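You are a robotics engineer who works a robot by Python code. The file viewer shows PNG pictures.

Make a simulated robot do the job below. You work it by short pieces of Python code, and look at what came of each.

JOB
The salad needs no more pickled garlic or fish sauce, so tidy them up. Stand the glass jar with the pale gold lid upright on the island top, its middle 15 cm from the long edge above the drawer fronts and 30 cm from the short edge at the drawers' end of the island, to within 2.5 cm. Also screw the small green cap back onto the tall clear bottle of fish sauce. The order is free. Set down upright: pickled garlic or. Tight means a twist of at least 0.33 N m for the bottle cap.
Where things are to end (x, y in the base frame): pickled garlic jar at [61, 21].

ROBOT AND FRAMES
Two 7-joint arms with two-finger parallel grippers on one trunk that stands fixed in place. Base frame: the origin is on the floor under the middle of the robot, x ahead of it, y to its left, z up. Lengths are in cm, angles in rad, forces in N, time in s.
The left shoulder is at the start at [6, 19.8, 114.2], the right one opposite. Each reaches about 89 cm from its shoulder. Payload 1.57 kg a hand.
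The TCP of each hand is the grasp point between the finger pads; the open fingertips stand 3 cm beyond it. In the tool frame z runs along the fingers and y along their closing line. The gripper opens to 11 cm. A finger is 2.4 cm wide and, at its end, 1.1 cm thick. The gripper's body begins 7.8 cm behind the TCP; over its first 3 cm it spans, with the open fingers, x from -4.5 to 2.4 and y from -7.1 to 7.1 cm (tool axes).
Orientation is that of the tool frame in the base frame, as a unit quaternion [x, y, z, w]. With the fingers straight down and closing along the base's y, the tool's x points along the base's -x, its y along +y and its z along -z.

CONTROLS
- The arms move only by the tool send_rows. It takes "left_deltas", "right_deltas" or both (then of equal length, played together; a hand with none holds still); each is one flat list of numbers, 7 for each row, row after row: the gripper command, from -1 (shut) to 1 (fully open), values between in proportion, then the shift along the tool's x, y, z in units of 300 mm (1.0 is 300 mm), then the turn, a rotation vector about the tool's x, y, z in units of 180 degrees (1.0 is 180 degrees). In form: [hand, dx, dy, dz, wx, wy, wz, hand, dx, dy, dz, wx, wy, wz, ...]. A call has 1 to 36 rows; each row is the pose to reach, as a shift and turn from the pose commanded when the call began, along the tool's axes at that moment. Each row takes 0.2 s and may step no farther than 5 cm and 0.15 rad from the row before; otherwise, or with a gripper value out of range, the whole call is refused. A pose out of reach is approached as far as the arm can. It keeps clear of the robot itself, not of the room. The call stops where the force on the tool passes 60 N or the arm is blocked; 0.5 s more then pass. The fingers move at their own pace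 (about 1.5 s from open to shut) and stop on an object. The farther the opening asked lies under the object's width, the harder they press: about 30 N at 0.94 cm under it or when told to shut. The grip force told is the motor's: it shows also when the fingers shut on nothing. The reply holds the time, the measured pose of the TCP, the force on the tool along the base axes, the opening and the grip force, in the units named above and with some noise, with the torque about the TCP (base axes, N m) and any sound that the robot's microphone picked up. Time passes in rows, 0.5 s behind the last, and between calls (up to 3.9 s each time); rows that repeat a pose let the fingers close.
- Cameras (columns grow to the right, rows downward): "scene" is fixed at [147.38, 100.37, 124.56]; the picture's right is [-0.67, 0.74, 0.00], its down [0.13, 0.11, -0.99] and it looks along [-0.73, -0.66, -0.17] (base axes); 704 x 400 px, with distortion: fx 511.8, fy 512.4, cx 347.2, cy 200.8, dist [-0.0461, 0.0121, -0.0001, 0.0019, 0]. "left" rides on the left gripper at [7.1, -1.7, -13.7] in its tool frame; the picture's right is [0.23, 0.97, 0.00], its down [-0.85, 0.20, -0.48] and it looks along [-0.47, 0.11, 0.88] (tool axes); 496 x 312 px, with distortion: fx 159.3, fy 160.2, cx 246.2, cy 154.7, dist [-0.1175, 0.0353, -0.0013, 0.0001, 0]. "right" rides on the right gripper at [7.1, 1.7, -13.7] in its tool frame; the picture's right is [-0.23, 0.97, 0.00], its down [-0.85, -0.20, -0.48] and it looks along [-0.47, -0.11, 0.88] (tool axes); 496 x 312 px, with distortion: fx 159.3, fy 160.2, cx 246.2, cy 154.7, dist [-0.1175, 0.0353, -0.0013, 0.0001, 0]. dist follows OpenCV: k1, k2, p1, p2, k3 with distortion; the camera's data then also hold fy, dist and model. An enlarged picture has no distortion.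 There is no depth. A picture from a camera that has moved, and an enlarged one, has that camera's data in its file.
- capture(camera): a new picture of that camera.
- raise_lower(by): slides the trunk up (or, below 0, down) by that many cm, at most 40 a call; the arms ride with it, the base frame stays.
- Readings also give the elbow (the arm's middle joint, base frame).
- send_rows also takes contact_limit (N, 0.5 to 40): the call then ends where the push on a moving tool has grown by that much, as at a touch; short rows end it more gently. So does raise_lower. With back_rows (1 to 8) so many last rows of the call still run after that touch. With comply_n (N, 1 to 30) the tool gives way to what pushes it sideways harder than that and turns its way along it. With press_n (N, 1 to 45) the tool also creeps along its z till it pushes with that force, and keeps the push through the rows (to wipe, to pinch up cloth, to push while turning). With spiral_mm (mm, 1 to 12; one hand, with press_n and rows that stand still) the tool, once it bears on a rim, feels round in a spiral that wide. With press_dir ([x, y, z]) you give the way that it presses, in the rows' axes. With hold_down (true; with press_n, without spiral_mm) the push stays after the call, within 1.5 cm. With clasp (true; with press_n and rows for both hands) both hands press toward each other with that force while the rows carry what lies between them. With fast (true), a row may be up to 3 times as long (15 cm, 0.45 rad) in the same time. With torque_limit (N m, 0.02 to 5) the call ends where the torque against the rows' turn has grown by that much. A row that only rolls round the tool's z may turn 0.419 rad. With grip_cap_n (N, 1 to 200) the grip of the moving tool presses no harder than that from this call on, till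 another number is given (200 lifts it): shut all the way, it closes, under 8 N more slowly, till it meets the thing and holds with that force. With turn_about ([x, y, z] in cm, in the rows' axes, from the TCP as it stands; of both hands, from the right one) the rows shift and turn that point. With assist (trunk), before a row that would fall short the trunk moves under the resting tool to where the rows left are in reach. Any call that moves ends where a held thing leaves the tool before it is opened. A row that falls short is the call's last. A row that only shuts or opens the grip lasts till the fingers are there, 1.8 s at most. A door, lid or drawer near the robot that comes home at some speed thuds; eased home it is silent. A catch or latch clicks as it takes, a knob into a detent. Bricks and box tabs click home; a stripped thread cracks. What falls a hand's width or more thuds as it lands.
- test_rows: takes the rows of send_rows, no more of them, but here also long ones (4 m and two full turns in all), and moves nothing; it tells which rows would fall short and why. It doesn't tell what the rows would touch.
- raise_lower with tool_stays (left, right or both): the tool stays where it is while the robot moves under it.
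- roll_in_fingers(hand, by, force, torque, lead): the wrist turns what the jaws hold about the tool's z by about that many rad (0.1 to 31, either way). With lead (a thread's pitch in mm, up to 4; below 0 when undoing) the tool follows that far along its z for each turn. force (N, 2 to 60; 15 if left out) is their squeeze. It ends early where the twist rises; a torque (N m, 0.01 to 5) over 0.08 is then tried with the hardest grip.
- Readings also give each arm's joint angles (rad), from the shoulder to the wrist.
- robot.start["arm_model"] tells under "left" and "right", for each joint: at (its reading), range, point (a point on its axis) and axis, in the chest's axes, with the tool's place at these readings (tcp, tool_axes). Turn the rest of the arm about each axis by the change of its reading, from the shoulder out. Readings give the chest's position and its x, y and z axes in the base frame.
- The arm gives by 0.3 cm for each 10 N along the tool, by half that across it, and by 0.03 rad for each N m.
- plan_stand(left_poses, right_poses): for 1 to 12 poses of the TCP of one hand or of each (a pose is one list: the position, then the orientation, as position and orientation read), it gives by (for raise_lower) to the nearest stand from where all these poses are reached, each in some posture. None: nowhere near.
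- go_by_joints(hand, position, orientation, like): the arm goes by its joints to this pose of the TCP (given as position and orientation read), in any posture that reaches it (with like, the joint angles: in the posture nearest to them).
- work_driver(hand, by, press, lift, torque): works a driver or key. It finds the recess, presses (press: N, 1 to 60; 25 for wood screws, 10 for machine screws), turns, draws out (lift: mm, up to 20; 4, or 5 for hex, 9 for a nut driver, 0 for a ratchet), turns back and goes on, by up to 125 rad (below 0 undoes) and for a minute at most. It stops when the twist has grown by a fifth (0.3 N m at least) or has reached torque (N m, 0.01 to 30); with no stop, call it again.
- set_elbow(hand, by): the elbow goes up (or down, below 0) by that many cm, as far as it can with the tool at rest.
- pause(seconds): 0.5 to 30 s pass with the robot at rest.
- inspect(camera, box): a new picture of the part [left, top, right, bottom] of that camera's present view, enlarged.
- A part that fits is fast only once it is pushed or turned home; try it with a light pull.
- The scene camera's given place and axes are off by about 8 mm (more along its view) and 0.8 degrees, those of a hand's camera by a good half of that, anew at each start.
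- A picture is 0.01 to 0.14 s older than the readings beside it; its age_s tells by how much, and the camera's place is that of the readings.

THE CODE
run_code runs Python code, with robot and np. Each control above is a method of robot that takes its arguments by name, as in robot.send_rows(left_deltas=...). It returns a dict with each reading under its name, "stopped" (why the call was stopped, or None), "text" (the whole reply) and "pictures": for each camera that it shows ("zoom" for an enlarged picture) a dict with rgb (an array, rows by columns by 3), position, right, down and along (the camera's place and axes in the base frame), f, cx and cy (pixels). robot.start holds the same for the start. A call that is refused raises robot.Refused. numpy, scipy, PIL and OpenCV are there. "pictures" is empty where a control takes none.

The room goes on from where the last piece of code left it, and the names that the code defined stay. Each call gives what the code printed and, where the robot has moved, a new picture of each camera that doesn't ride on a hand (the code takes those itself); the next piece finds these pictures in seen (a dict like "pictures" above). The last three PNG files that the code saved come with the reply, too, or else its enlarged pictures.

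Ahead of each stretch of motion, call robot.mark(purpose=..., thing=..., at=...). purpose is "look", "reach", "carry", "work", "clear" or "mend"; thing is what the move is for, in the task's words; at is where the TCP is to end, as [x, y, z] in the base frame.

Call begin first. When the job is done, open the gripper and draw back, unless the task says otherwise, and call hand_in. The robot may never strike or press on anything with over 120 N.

Request:
begin()

```text
The code runs in /workdir/runs/start0.
clock: 0.0
left_position: [42.47, 18.29, 118.2]
left_orientation: [0.0, 1.0, -0.001, -0.001]
left_force: [0.0, 0.1, 0.2]
left_moment: [-0.02, -0.02, 0.0]
left_grip_width: 11.01
left_finger_force: 0.1
left_joint angles: [1.497, -0.269, 1.607, 1.777, -0.08, 1.395, 0.12]
left_elbow: [8.75, 21.88, 145.02]
right_position: [43.22, -16.37, 118.16]
right_orientation: [-0.001, 1.0, 0.0, -0.001]
right_force: [0.3, 0.0, 0.0]
right_moment: [-0.02, 0.03, -0.01]
right_grip_width: 10.99
right_finger_force: 0.0
right_joint angles: [-1.374, 0.164, -1.141, 1.747, -0.194, 1.41, 0.271]
right_elbow: [10.09, -24.78, 144.52]
trunk travel left (down, up): [-59.0, 0.0]
chest position: [0.09, -0.19, 114.18]
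chest axes: [[1.0, -0.0002, -0.0011], [0.0002, 1.0, 0.0], [0.0011, 0.0, 1.0]]
at 0 s; pictures: scene
```

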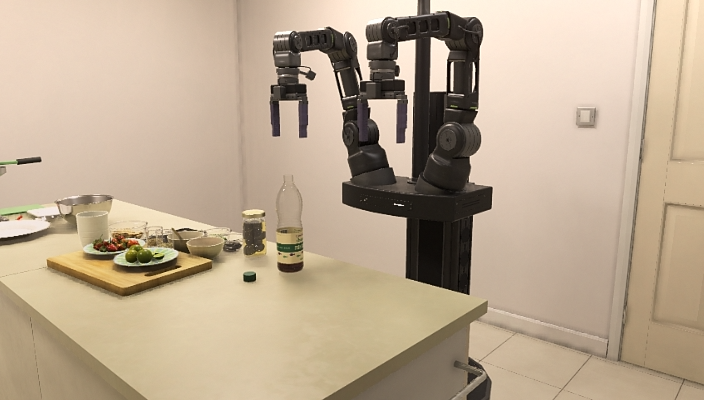

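```python
from PIL import Image
import cv2
print(robot.start.keys())
print(robot.start['arm_model'])
P={}
for c in ['scene','left','right']:
    r=robot.capture(camera=c)
    P[c]=r['pictures'][c]
    print(c,{k:v for k,v in P[c].items() if k!='rgb'})
def sv(p,name,s=2):
    im=Image.fromarray(np.array(p['rgb'],dtype=np.uint8)); im=im.resize((int(im.width*s),int(im.height*s)),Image.LANCZOS); im.save(name)
sv(P['left'],'l.png',2.5);sv(P['right'],'r.png',2.5)
z=robot.inspect(camera='scene',box=[200,165,340,295])['pictures']['zoom']
print({k:v for k,v in z.items() if k!='rgb'},z['rgb'].shape)
sv(z,'z.png',1)
```

```text
dict_keys(['stopped', 'text', 'clock', 'left_position', 'left_orientation', 'left_force', 'left_moment', 'left_grip_width', 'left_finger_force', 'left_joint angles', 'left_elbow', 'right_position', 'right_orientation', 'right_force', 'right_moment', 'right_grip_width', 'right_finger_force', 'right_joint angles', 'right_elbow', 'trunk travel left (down, up)', 'chest position', 'chest axes', 'pictures', 'arm_model'])
{'left': {'at': [1.49749, -0.26878, 1.6071, 1.7764, -0.08063, 1.39365, 0.1213], 'range': [[-2.25147, 2.25147], [-1.46608, 2.05949], [-2.56563, 2.56563], [0.03491, 2.56563], [-2.86234, 2.86234], [-1.41372, 1.41372], [-3.00197, 3.00197]], 'point': [[5.89, 14.35, -15.03], [5.87, 19.85, 0.03], [5.68, 20.6, 9.24], [8.82, 21.99, 30.83], [19.96, 20.92, 32.49], [42.22, 18.2, 28.5], [42.23, 18.2, 21.5]], 'axis': [[-0.0011, 0.3429, 0.9394], [-0.9973, 0.0688, -0.0262], [0.0206, -0.0819, -0.9964], [0.1069, 0.9911, -0.0792], [-0.9773, 0.1194, 0.175], [0.1213, 0.9926, 0.0001], [-0.0012, 0.0001, 1.0]], 'slides': [False, False, False, False, False, False, False], 'tcp': [42.25, 18.2, 4.2], 'tool_axes': [[-1.0, 0.0003, -0.0012], [0.0003, 1.0, -0.0001], [0.0012, -0.0001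, -1.0]]}, 'right': {'at': [-1.37375, 0.16441, -1.14197, 1.7476, -0.19303, 1.40988, 0.27], 'range': [[-2.25147, 2.25147], [-1.46608, 2.05949], [-2.56563, 2.56563], [0.03491, 2.56563], [-2.86234, 2.86234], [-1.41372, 1.41372], [-3.00197, 3.00197]], 'point': [[5.89, -14.34, -15.03], [5.87, -19.84, 0.03], [6.16, -21.57, 9.1], [10.33, -24.77, 30.32], [21.26, -22.47, 32.11], [42.94, -16.47, 28.5], [42.95, -16.47, 21.5]], 'axis': [[0.0011, 0.3429, -0.9394], [-0.9807, 0.184, 0.066], [0.0309, -0.1875, 0.9818], [-0.2322, 0.954, 0.1895], [0.9516, 0.2632, -0.1588], [-0.2665, 0.9638, 0.0002], [0.0013, 0.0005, -1.0]], 'slides': [False, False, False, False, False, False, False], 'tcp': [42.97, -16.46, 4.2], 'tool_axes': [[-1.0, 0.0002, -0.0013], [0.0002, 1.0, 0.0005], [0.0013, 0.0005, -1.0]]}}
scene {'position': array([147.38, 100.37, 124.56]), 'right': array([-0.6687,  0.7436,  0.    ]), 'down': array([ 0.1252,  0.1126, -0.9857]), 'along': array([-0.7329, -0.6591, -0.1683]), 'f': 511.8, 'cx': 347.2, 'cy': 200.8, 'fy': 512.4, 'dist': array([-0.0461,  0.0121, -0.0001,  0.0019,  0.    ]), 'model': 'radial', 'age_s': 0.056}
left {'position': array([ 35.28,  16.55, 131.97]), 'right': array([-2.267e-01,  9.740e-01,  5.000e-04]), 'down': array([0.8557, 0.1989, 0.4777]), 'along': array([ 0.4652,  0.1088, -0.8785]), 'f': 159.3, 'cx': 246.2, 'cy': 154.7, 'fy': 160.2, 'dist': array([-1.175e-01,  3.530e-02, -1.300e-03,  1.000e-04,  0.000e+00]), 'model': 'radial', 'age_s': 0.031}
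right {'position': array([ 36.09, -14.89, 131.95]), 'right': array([2.295e-01, 9.733e-01, 4.000e-04]), 'down': array([ 0.8554, -0.202 ,  0.477 ]), 'along': array([ 0.4643, -0.1091, -0.8789]), 'f': 159.3, 'cx': 246.2, 'cy': 154.7, 'fy': 160.2, 'dist': array([-1.175e-01,  3.530e-02, -1.300e-03,  1.000e-04,  0.000e+00]), 'model': 'radial', 'age_s': 0.023}
{'position': array([147.38, 100.37, 124.56]), 'right': array([-0.6687,  0.7436,  0.    ]), 'down': array([ 0.1252,  0.1126, -0.9857]), 'along': array([-0.7329, -0.6591, -0.1683]), 'f': 1554.4, 'cx': 587.9, 'cy': 109.0, 'age_s': 0.056} (397, 704, 3)
at 0 s; pictures: l.png, r.png, z.png
```

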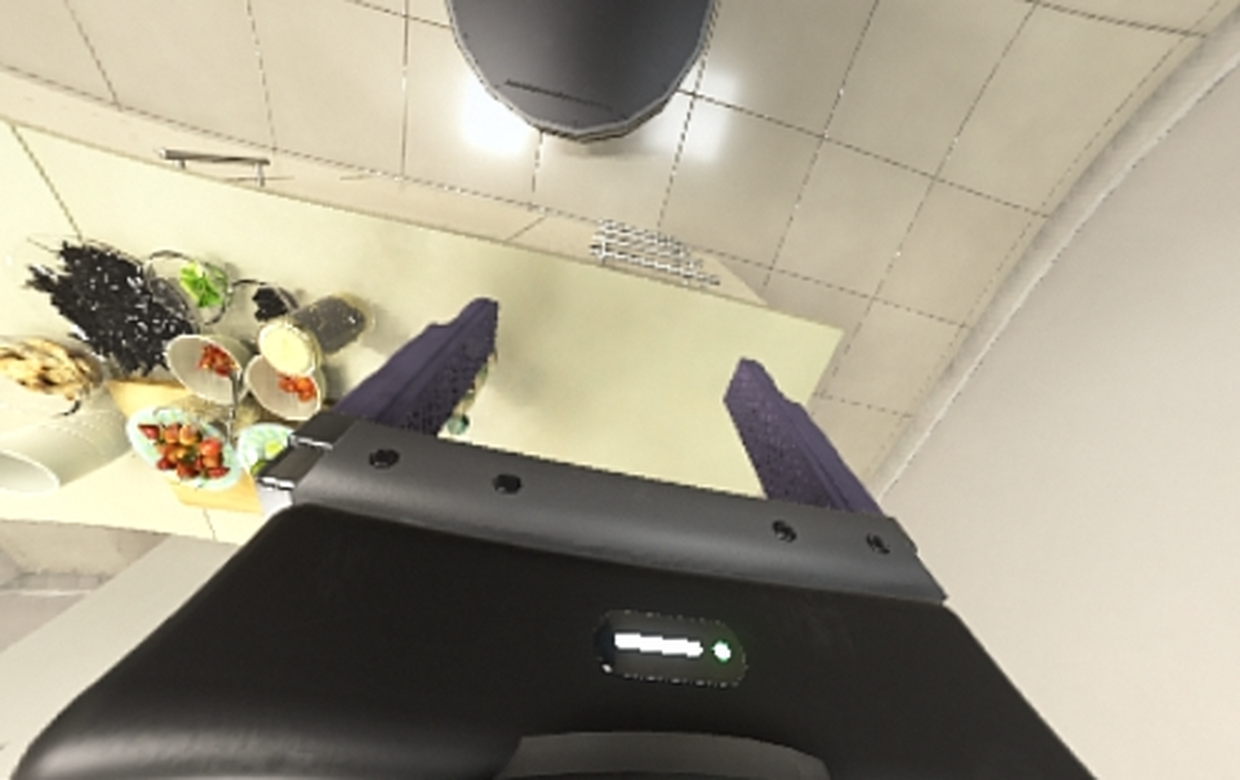

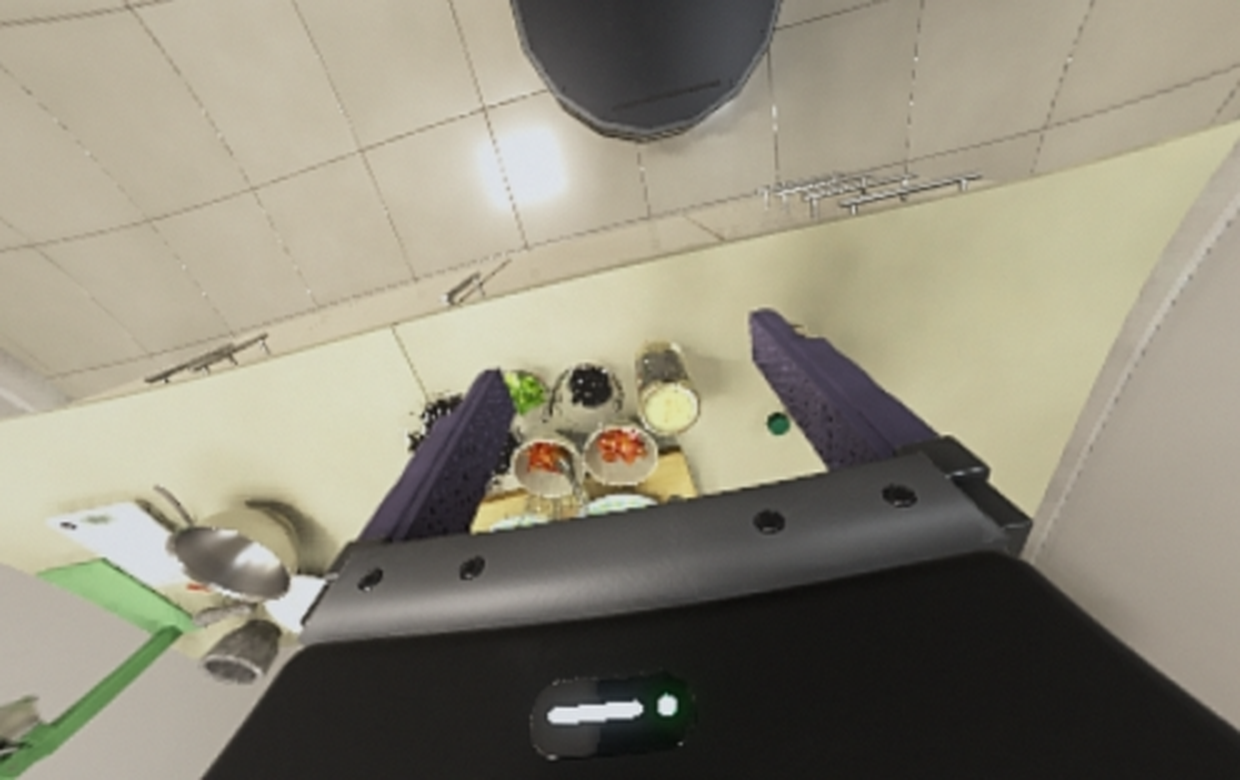

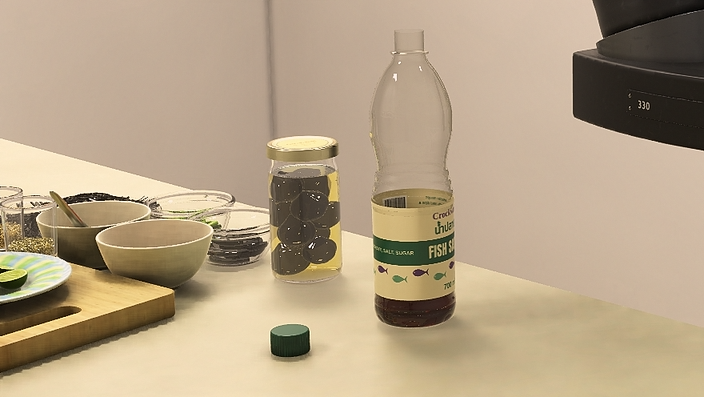

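```python
def ray(p,u,v):
    fx=p['f'];fy=p.get('fy',fx)
    if 'dist' in p and p['dist'] is not None:
        K=np.array([[fx,0,p['cx']],[0,fy,p['cy']],[0,0,1]])
        x,y=cv2.undistortPointsIter(np.array([[[u,v]]],float),K,np.array(p['dist'],float),None,None,(3,100,1e-9))[0,0]
    else:
        x=(u-p['cx'])/fx;y=(v-p['cy'])/fy
    d=x*np.array(p['right'])+y*np.array(p['down'])+np.array(p['along'])
    return np.array(p['position'],float),d/np.linalg.norm(d)
def onz(p,u,v,z):
    o,d=ray(p,u,v);return o+d*(z-o[2])/d[2]
def tri(rs):
    A=np.zeros((3,3));b=np.zeros(3)
    for o,d in rs:
        M=np.eye(3)-np.outer(d,d);A+=M;b+=M@o
    x=np.linalg.solve(A,b)
    return x,[round(float(np.linalg.norm(np.cross(x-o,d))),2) for o,d in rs]
def proj(p,X):
    X=np.array(X,float)-np.array(p['position'])
    c=np.array([X@p['right'],X@p['down'],X@p['along']])
    x,y=c[0]/c[2],c[1]/c[2]
    if 'dist' in p and p['dist'] is not None:
        k1,k2,p1,p2,k3=p['dist'];r2=x*x+y*y;f=1+k1*r2+k2*r2*r2+k3*r2**3
        x,y=x*f+2*p1*x*y+p2*(r2+2*x*x),y*f+p1*(r2+2*y*y)+2*p2*x*y
    return np.array([p['cx']+p['f']*x,p['cy']+p.get('fy',p['f'])*y])
def zoom(c,box,name=None,s=1):
    z=robot.inspect(camera=c,box=[int(round(b)) for b in box])['pictures']['zoom']
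    if name: sv(z,name,s)
    print(name,z['rgb'].shape,z['f'],z['cx'],z['cy'])
    return z
np.set_printoptions(precision=3,suppress=True)
Zs1=zoom('scene',[200,225,317,291],'a.png',2)
Zr1=zoom('right',[240,120,340,183],'b.png',2.5)
Zl1=zoom('left',[95,110,205,180],'c.png',2.5)
```

```text
a.png (397, 704, 3) 3051.9 883.9 -144.3
b.png (312, 496, 3) 757.3 29.5 171.1
c.png (312, 496, 3) 635.0 661.4 196.8
at 0 s; pictures: a.png, b.png, c.png
```

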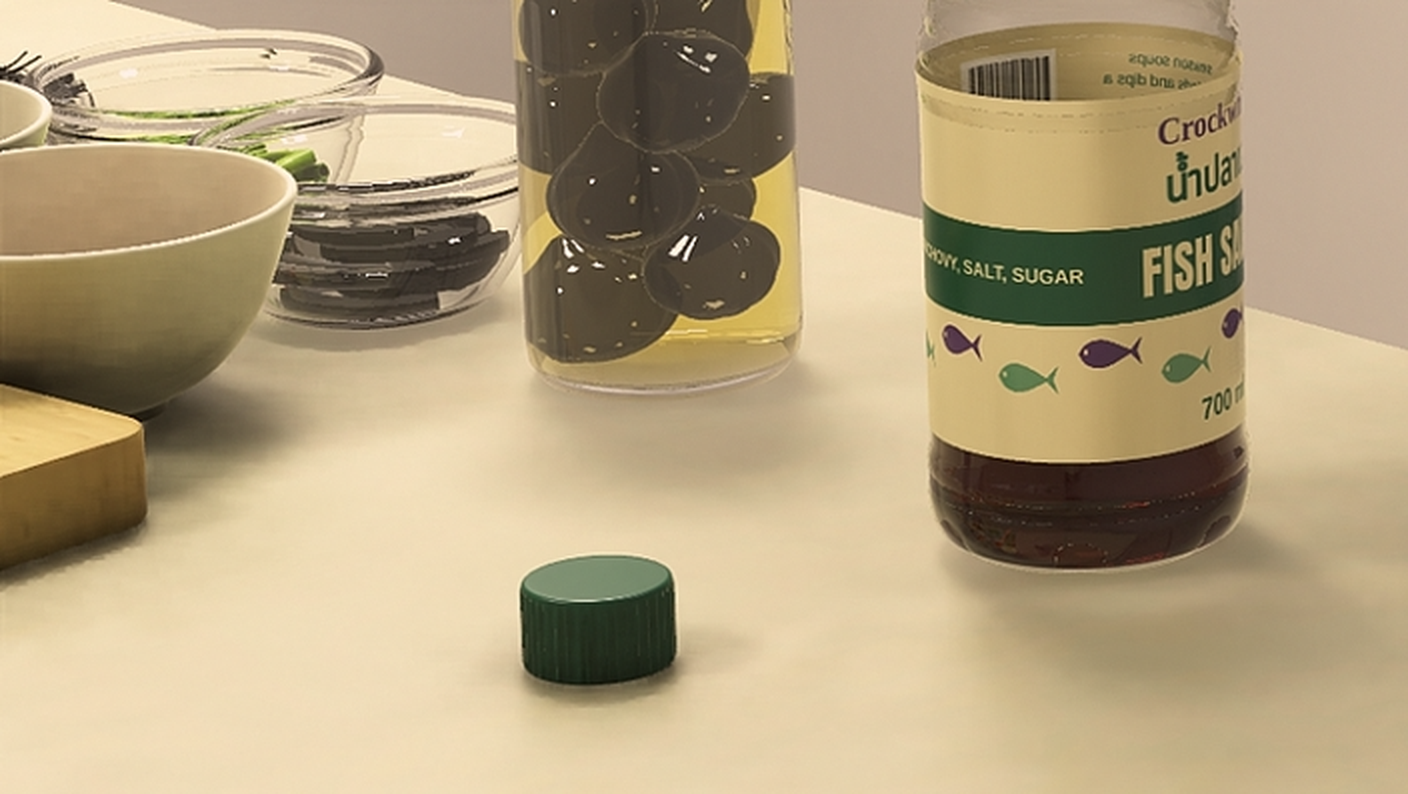

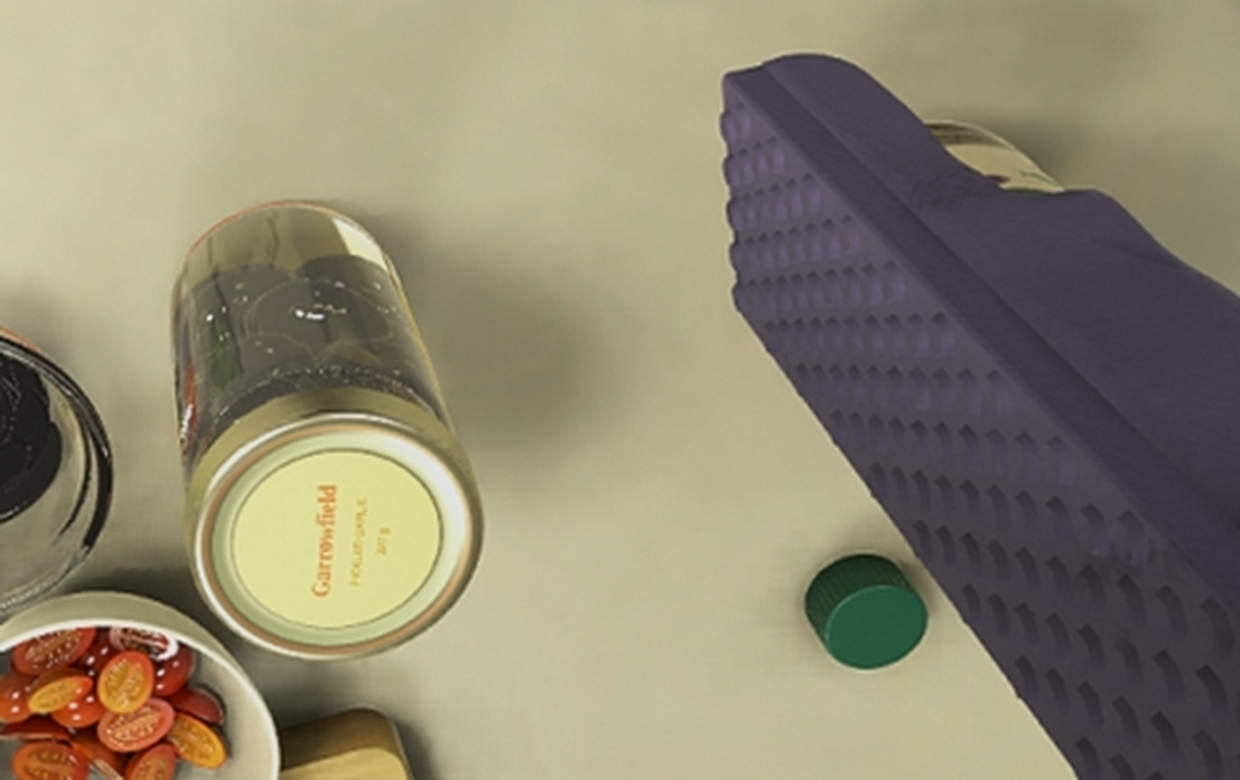

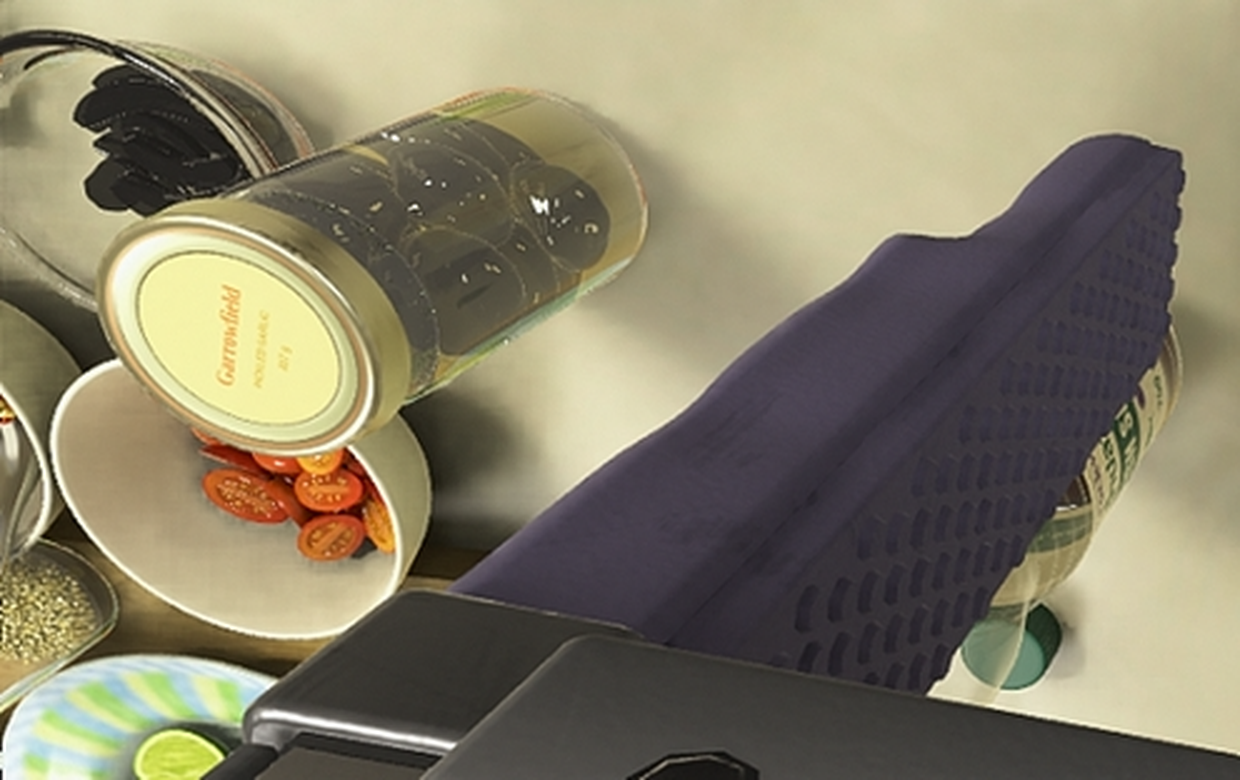

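```python
def rs(p,u,v,s): return ray(p,(u+.5)/s-.5,(v+.5)/s-.5)
Zs2=zoom('scene',[220,170,337,236],'a.png',2)
cap=tri([rs(Zs1,597,578,2),rs(Zr1,876,625,2.5),rs(Zl1,1005,654,2.5)]);print('cap top',cap)
print(tri([rs(Zr1,876,625,2.5),rs(Zl1,1005,654,2.5)]))
print('jar lid',tri([ray(z,302,143),rs(Zr1,336,539,2.5),rs(Zl1,238,337,2.5)]))
print(tri([rs(Zr1,336,539,2.5),rs(Zl1,238,337,2.5)]))
print('corner',tri([ray(P['scene'],487.5,300),rs(P['left'],842,329,2.5)]))
Zs3=zoom('scene',[420,275,537,341],'b.png',1)
Zl3=zoom('left',[290,105,380,162],'c.png',2)
```

```text
a.png (397, 704, 3) 3062.7 764.8 185.1
cap top (array([72.528,  0.912, 85.107]), [0.57, 0.24, 0.73])
(array([72.607,  1.104, 84.65 ]), [0.45, 0.45])
jar lid (array([ 58.729, -14.412,  96.368]), [0.89, 0.18, 0.98])
(array([ 58.8  , -14.31 ,  95.605]), [0.51, 0.51])
corner (array([45.457, 50.507, 83.182]), [0.45, 0.45])
b.png (397, 704, 3) 3033.4 -430.3 -439.9
c.png (312, 496, 3) 782.1 -216.9 267.1
at 0 s; pictures: a.png, b.png, c.png
```

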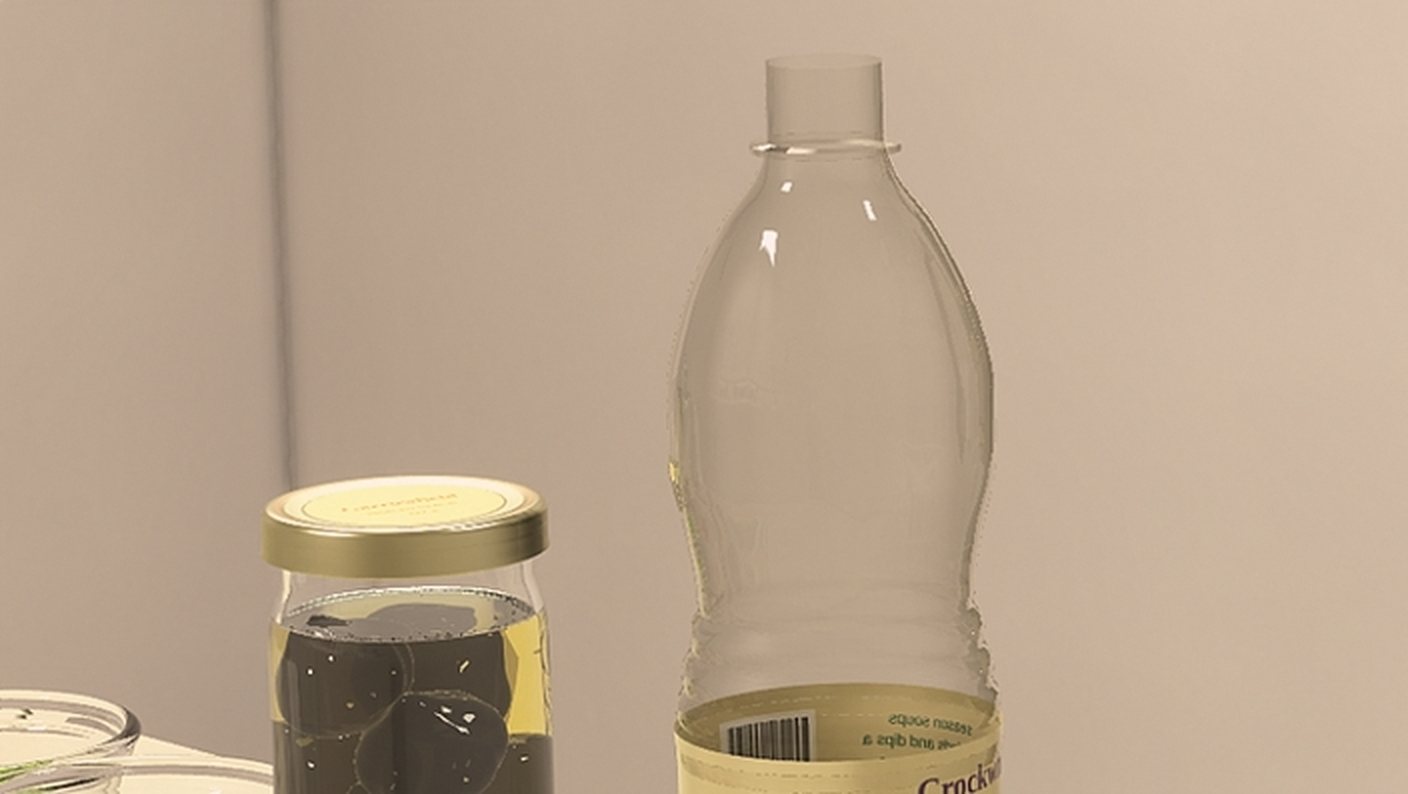

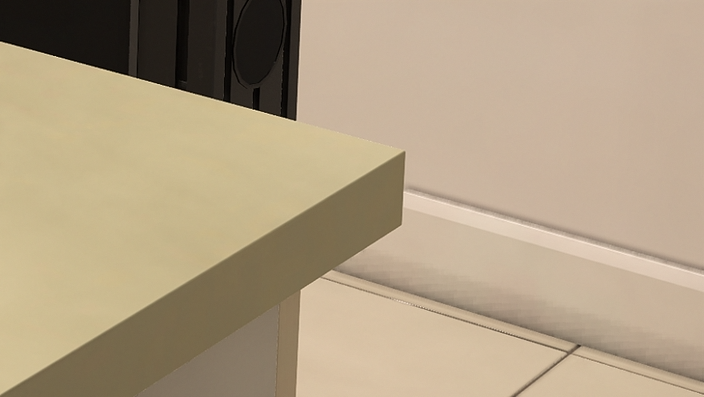

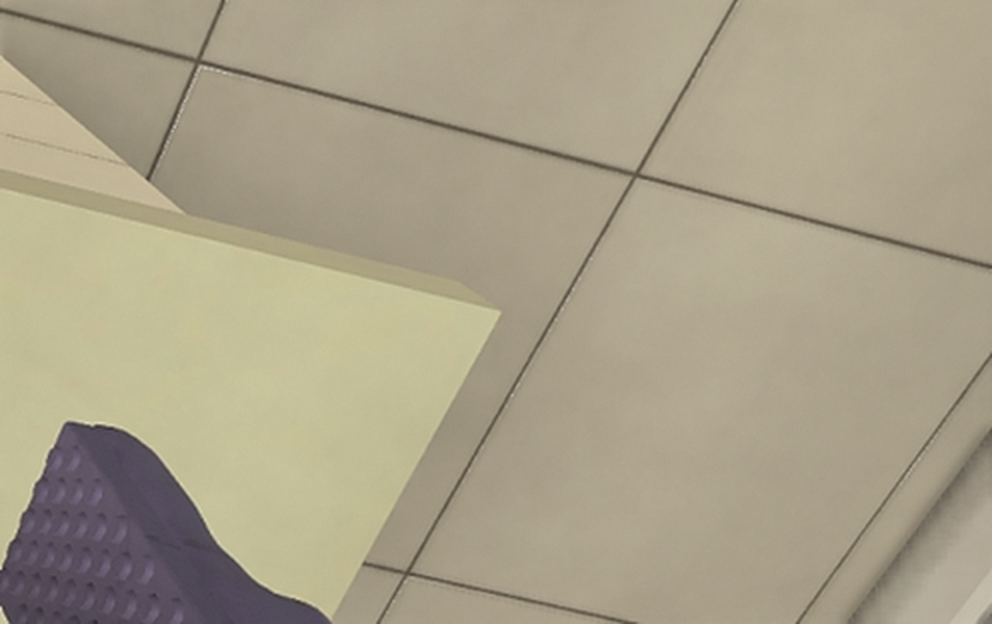

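```python
Zs4=zoom('scene',[235,80,352,146],'a.png',2)
Zs5=zoom('scene',[325,82,442,148],'b.png',2)
Zs6=zoom('scene',[250,0,500,150],'c.png',2)
from scipy.spatial.transform import Rotation as Rot
S=robot.start
for h,zz in (('right',Zs4),('left',Zs5)):
    R=Rot.from_quat(S[h+'_orientation']).as_matrix();p=np.array(S[h+'_position'])
    for sy in (-1,1):
        print(h,sy,[(proj(zz,p+R@np.array([x,sy*y,3]))+.5)*2-.5 for x in(-1.2,1.2) for y in (5.5,6.6)])
```

```text
a.png (397, 704, 3) 3052.3 674.4 723.4
b.png (397, 704, 3) 3063.8 134.3 712.6
c.png (397, 704, 3) 1338.3 279.1 529.5
right -1 [array([495.23, 773.88]), array([467.538, 772.192]), array([566.008, 769.61 ]), array([538.301, 767.96 ])]
right 1 [array([786.806, 791.654]), array([817.514, 793.526]), array([857.574, 786.976]), array([888.263, 788.803])]
left -1 [array([460.467, 808.491]), array([422.605, 806.102]), array([529.756, 802.764]), array([492.012, 800.436])]
left 1 [array([862.657, 833.868]), array([905.394, 836.565]), array([930.367, 827.477]), array([972.901, 830.101])]
at 0 s; pictures: a.png, b.png, c.png
```

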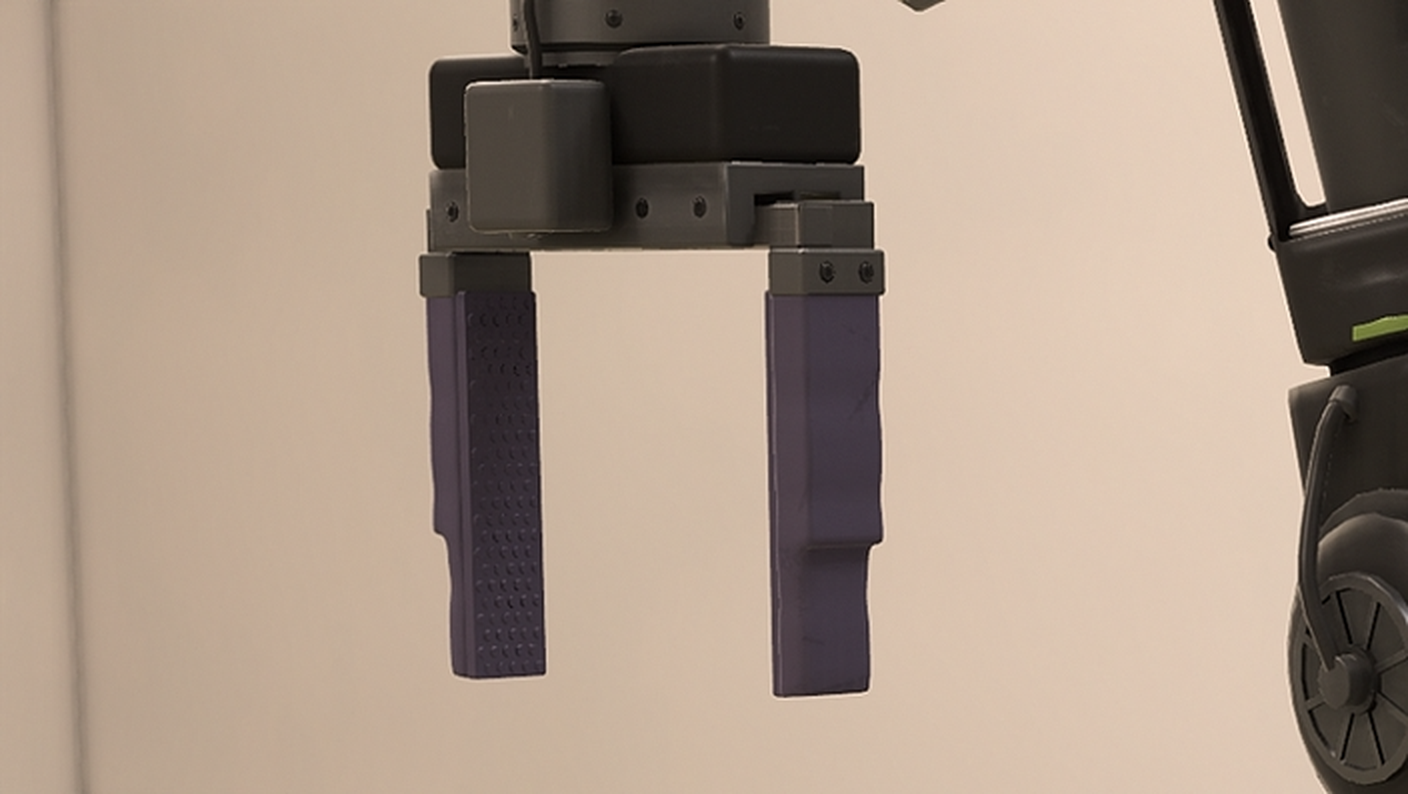

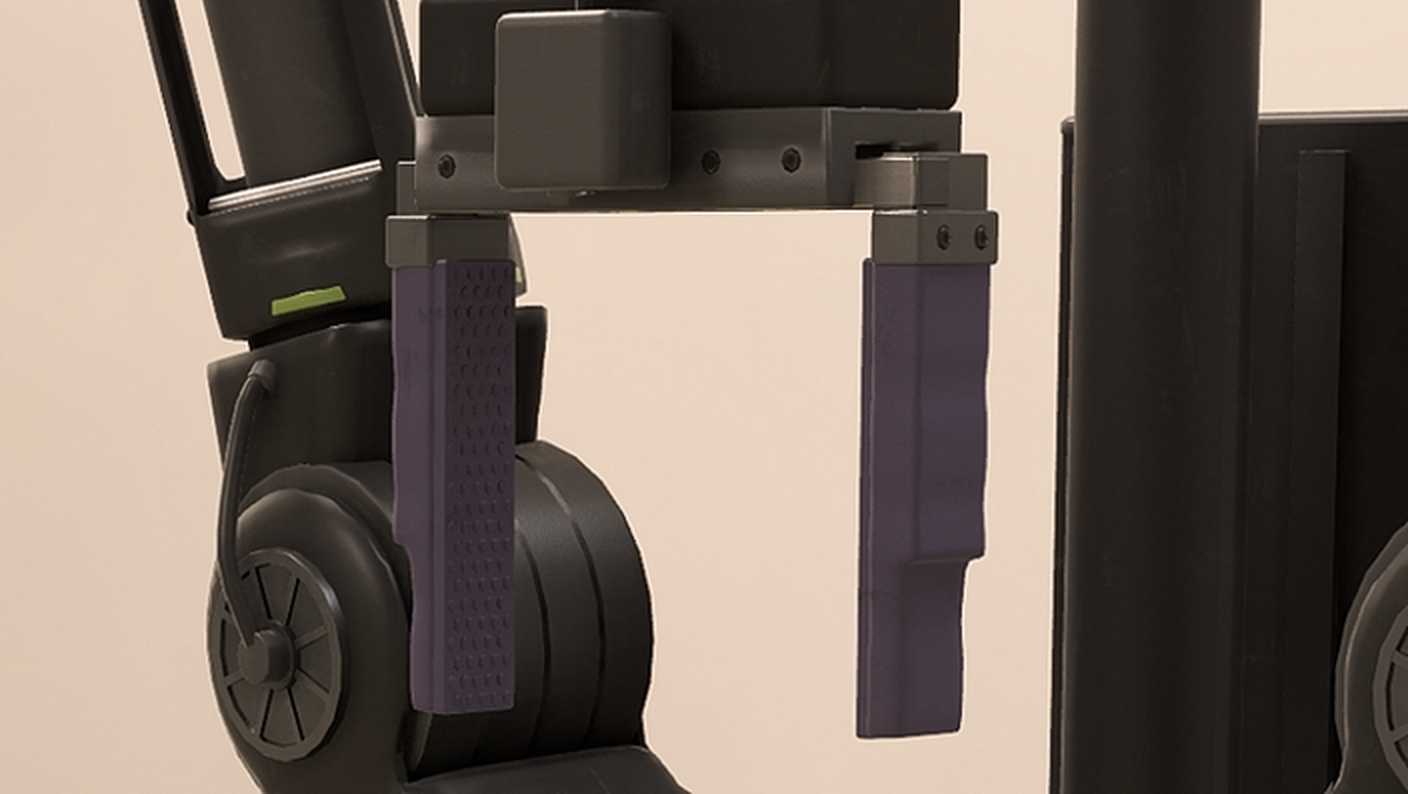

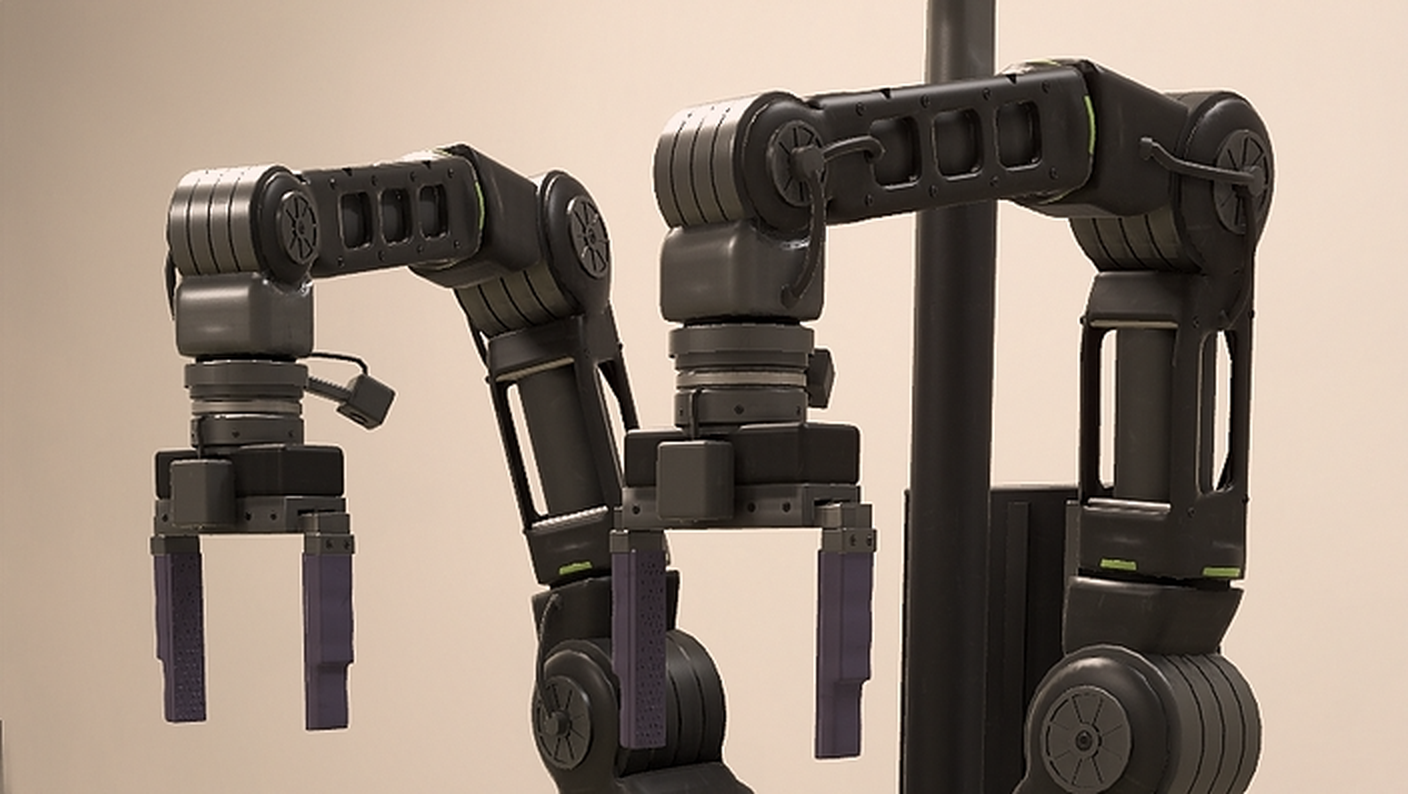

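```python
from PIL import ImageDraw
def ov(p,pts,name,s=2,col=(255,0,0),lines=()):
    im=Image.fromarray(np.array(p['rgb'],dtype=np.uint8)); im=im.resize((int(im.width*s),int(im.height*s)),Image.LANCZOS)
    d=ImageDraw.Draw(im)
    for X in pts:
        u,v=(proj(p,X)+.5)*s-.5
        d.ellipse([u-2,v-2,u+2,v+2],fill=col)
    for L in lines:
        d.line([tuple((proj(p,X)+.5)*s-.5) for X in L],fill=(0,160,255),width=1)
    if name: im.save(name)
    return im
ZF={}
for h,boxes in (('left',[[150,105,233,157],[265,125,348,177]]),('right',[[155,132,238,184],[270,110,353,162]])):
    R=Rot.from_quat(S[h+'_orientation']).as_matrix();p=np.array(S[h+'_position'])
    ims=[]
    for sy,b in zip((-1,1),boxes):
        zz=zoom(h,b);ZF[h,sy]=zz
        pts=[p+R@np.array([x,sy*5.55,3]) for x in(-1.2,1.2)]
        print(h,sy,[(proj(zz,X)+.5)*1.5-.5 for X in pts])
        ims.append(ov(zz,pts,None,1.5))
    W=Image.new('RGB',(744*2,468));W.paste(ims[0],(0,0));W.paste(ims[1],(744,0));W.save(h+'.png')
```

```text
None (312, 496, 3) 897.2 570.4 295.0
left -1 [array([440.074, 325.117]), array([455.656, 155.853])]
None (312, 496, 3) 895.8 -105.7 176.9
left 1 [array([200.183, 307.458]), array([262.031, 159.528])]
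None (312, 496, 3) 908.1 542.6 135.3
right -1 [array([467.651, 241.085]), array([405.059,  90.647])]
None (312, 496, 3) 885.2 -133.1 264.4
right 1 [array([229.076, 271.061]), array([213.919, 103.25 ])]
at 0 s; pictures: left.png, right.png
```

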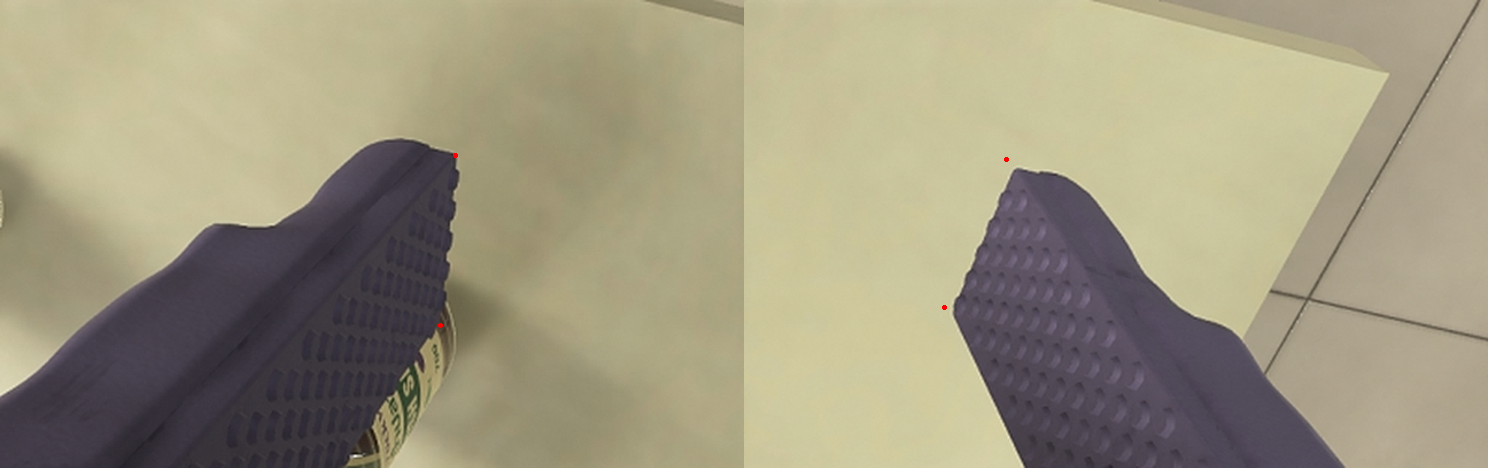

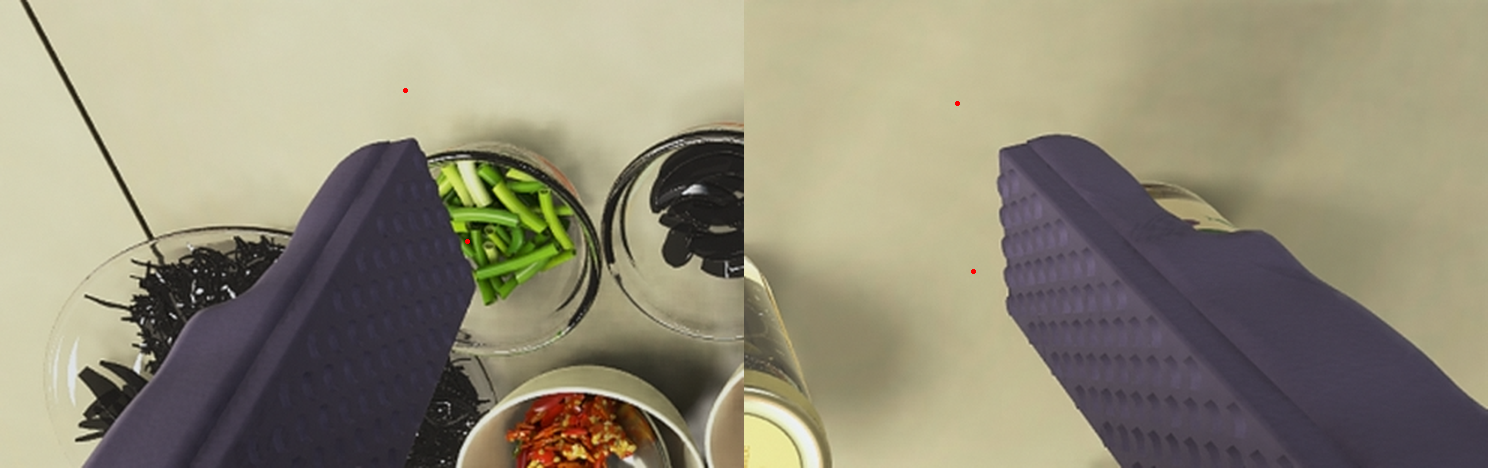

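```python
Zl7=zoom('left',[130,0,330,126],'a.png',2.5)
Zr7=zoom('right',[230,0,430,126],'b.png',2.5)
Zs7=zoom('scene',[30,180,270,315],'c.png',2)
```

```text
a.png (312, 496, 3) 352.4 287.7 375.0
b.png (312, 496, 3) 352.8 42.2 375.0
c.png (397, 704, 3) 1458.5 924.4 62.4
at 0 s; pictures: a.png, b.png, c.png
```

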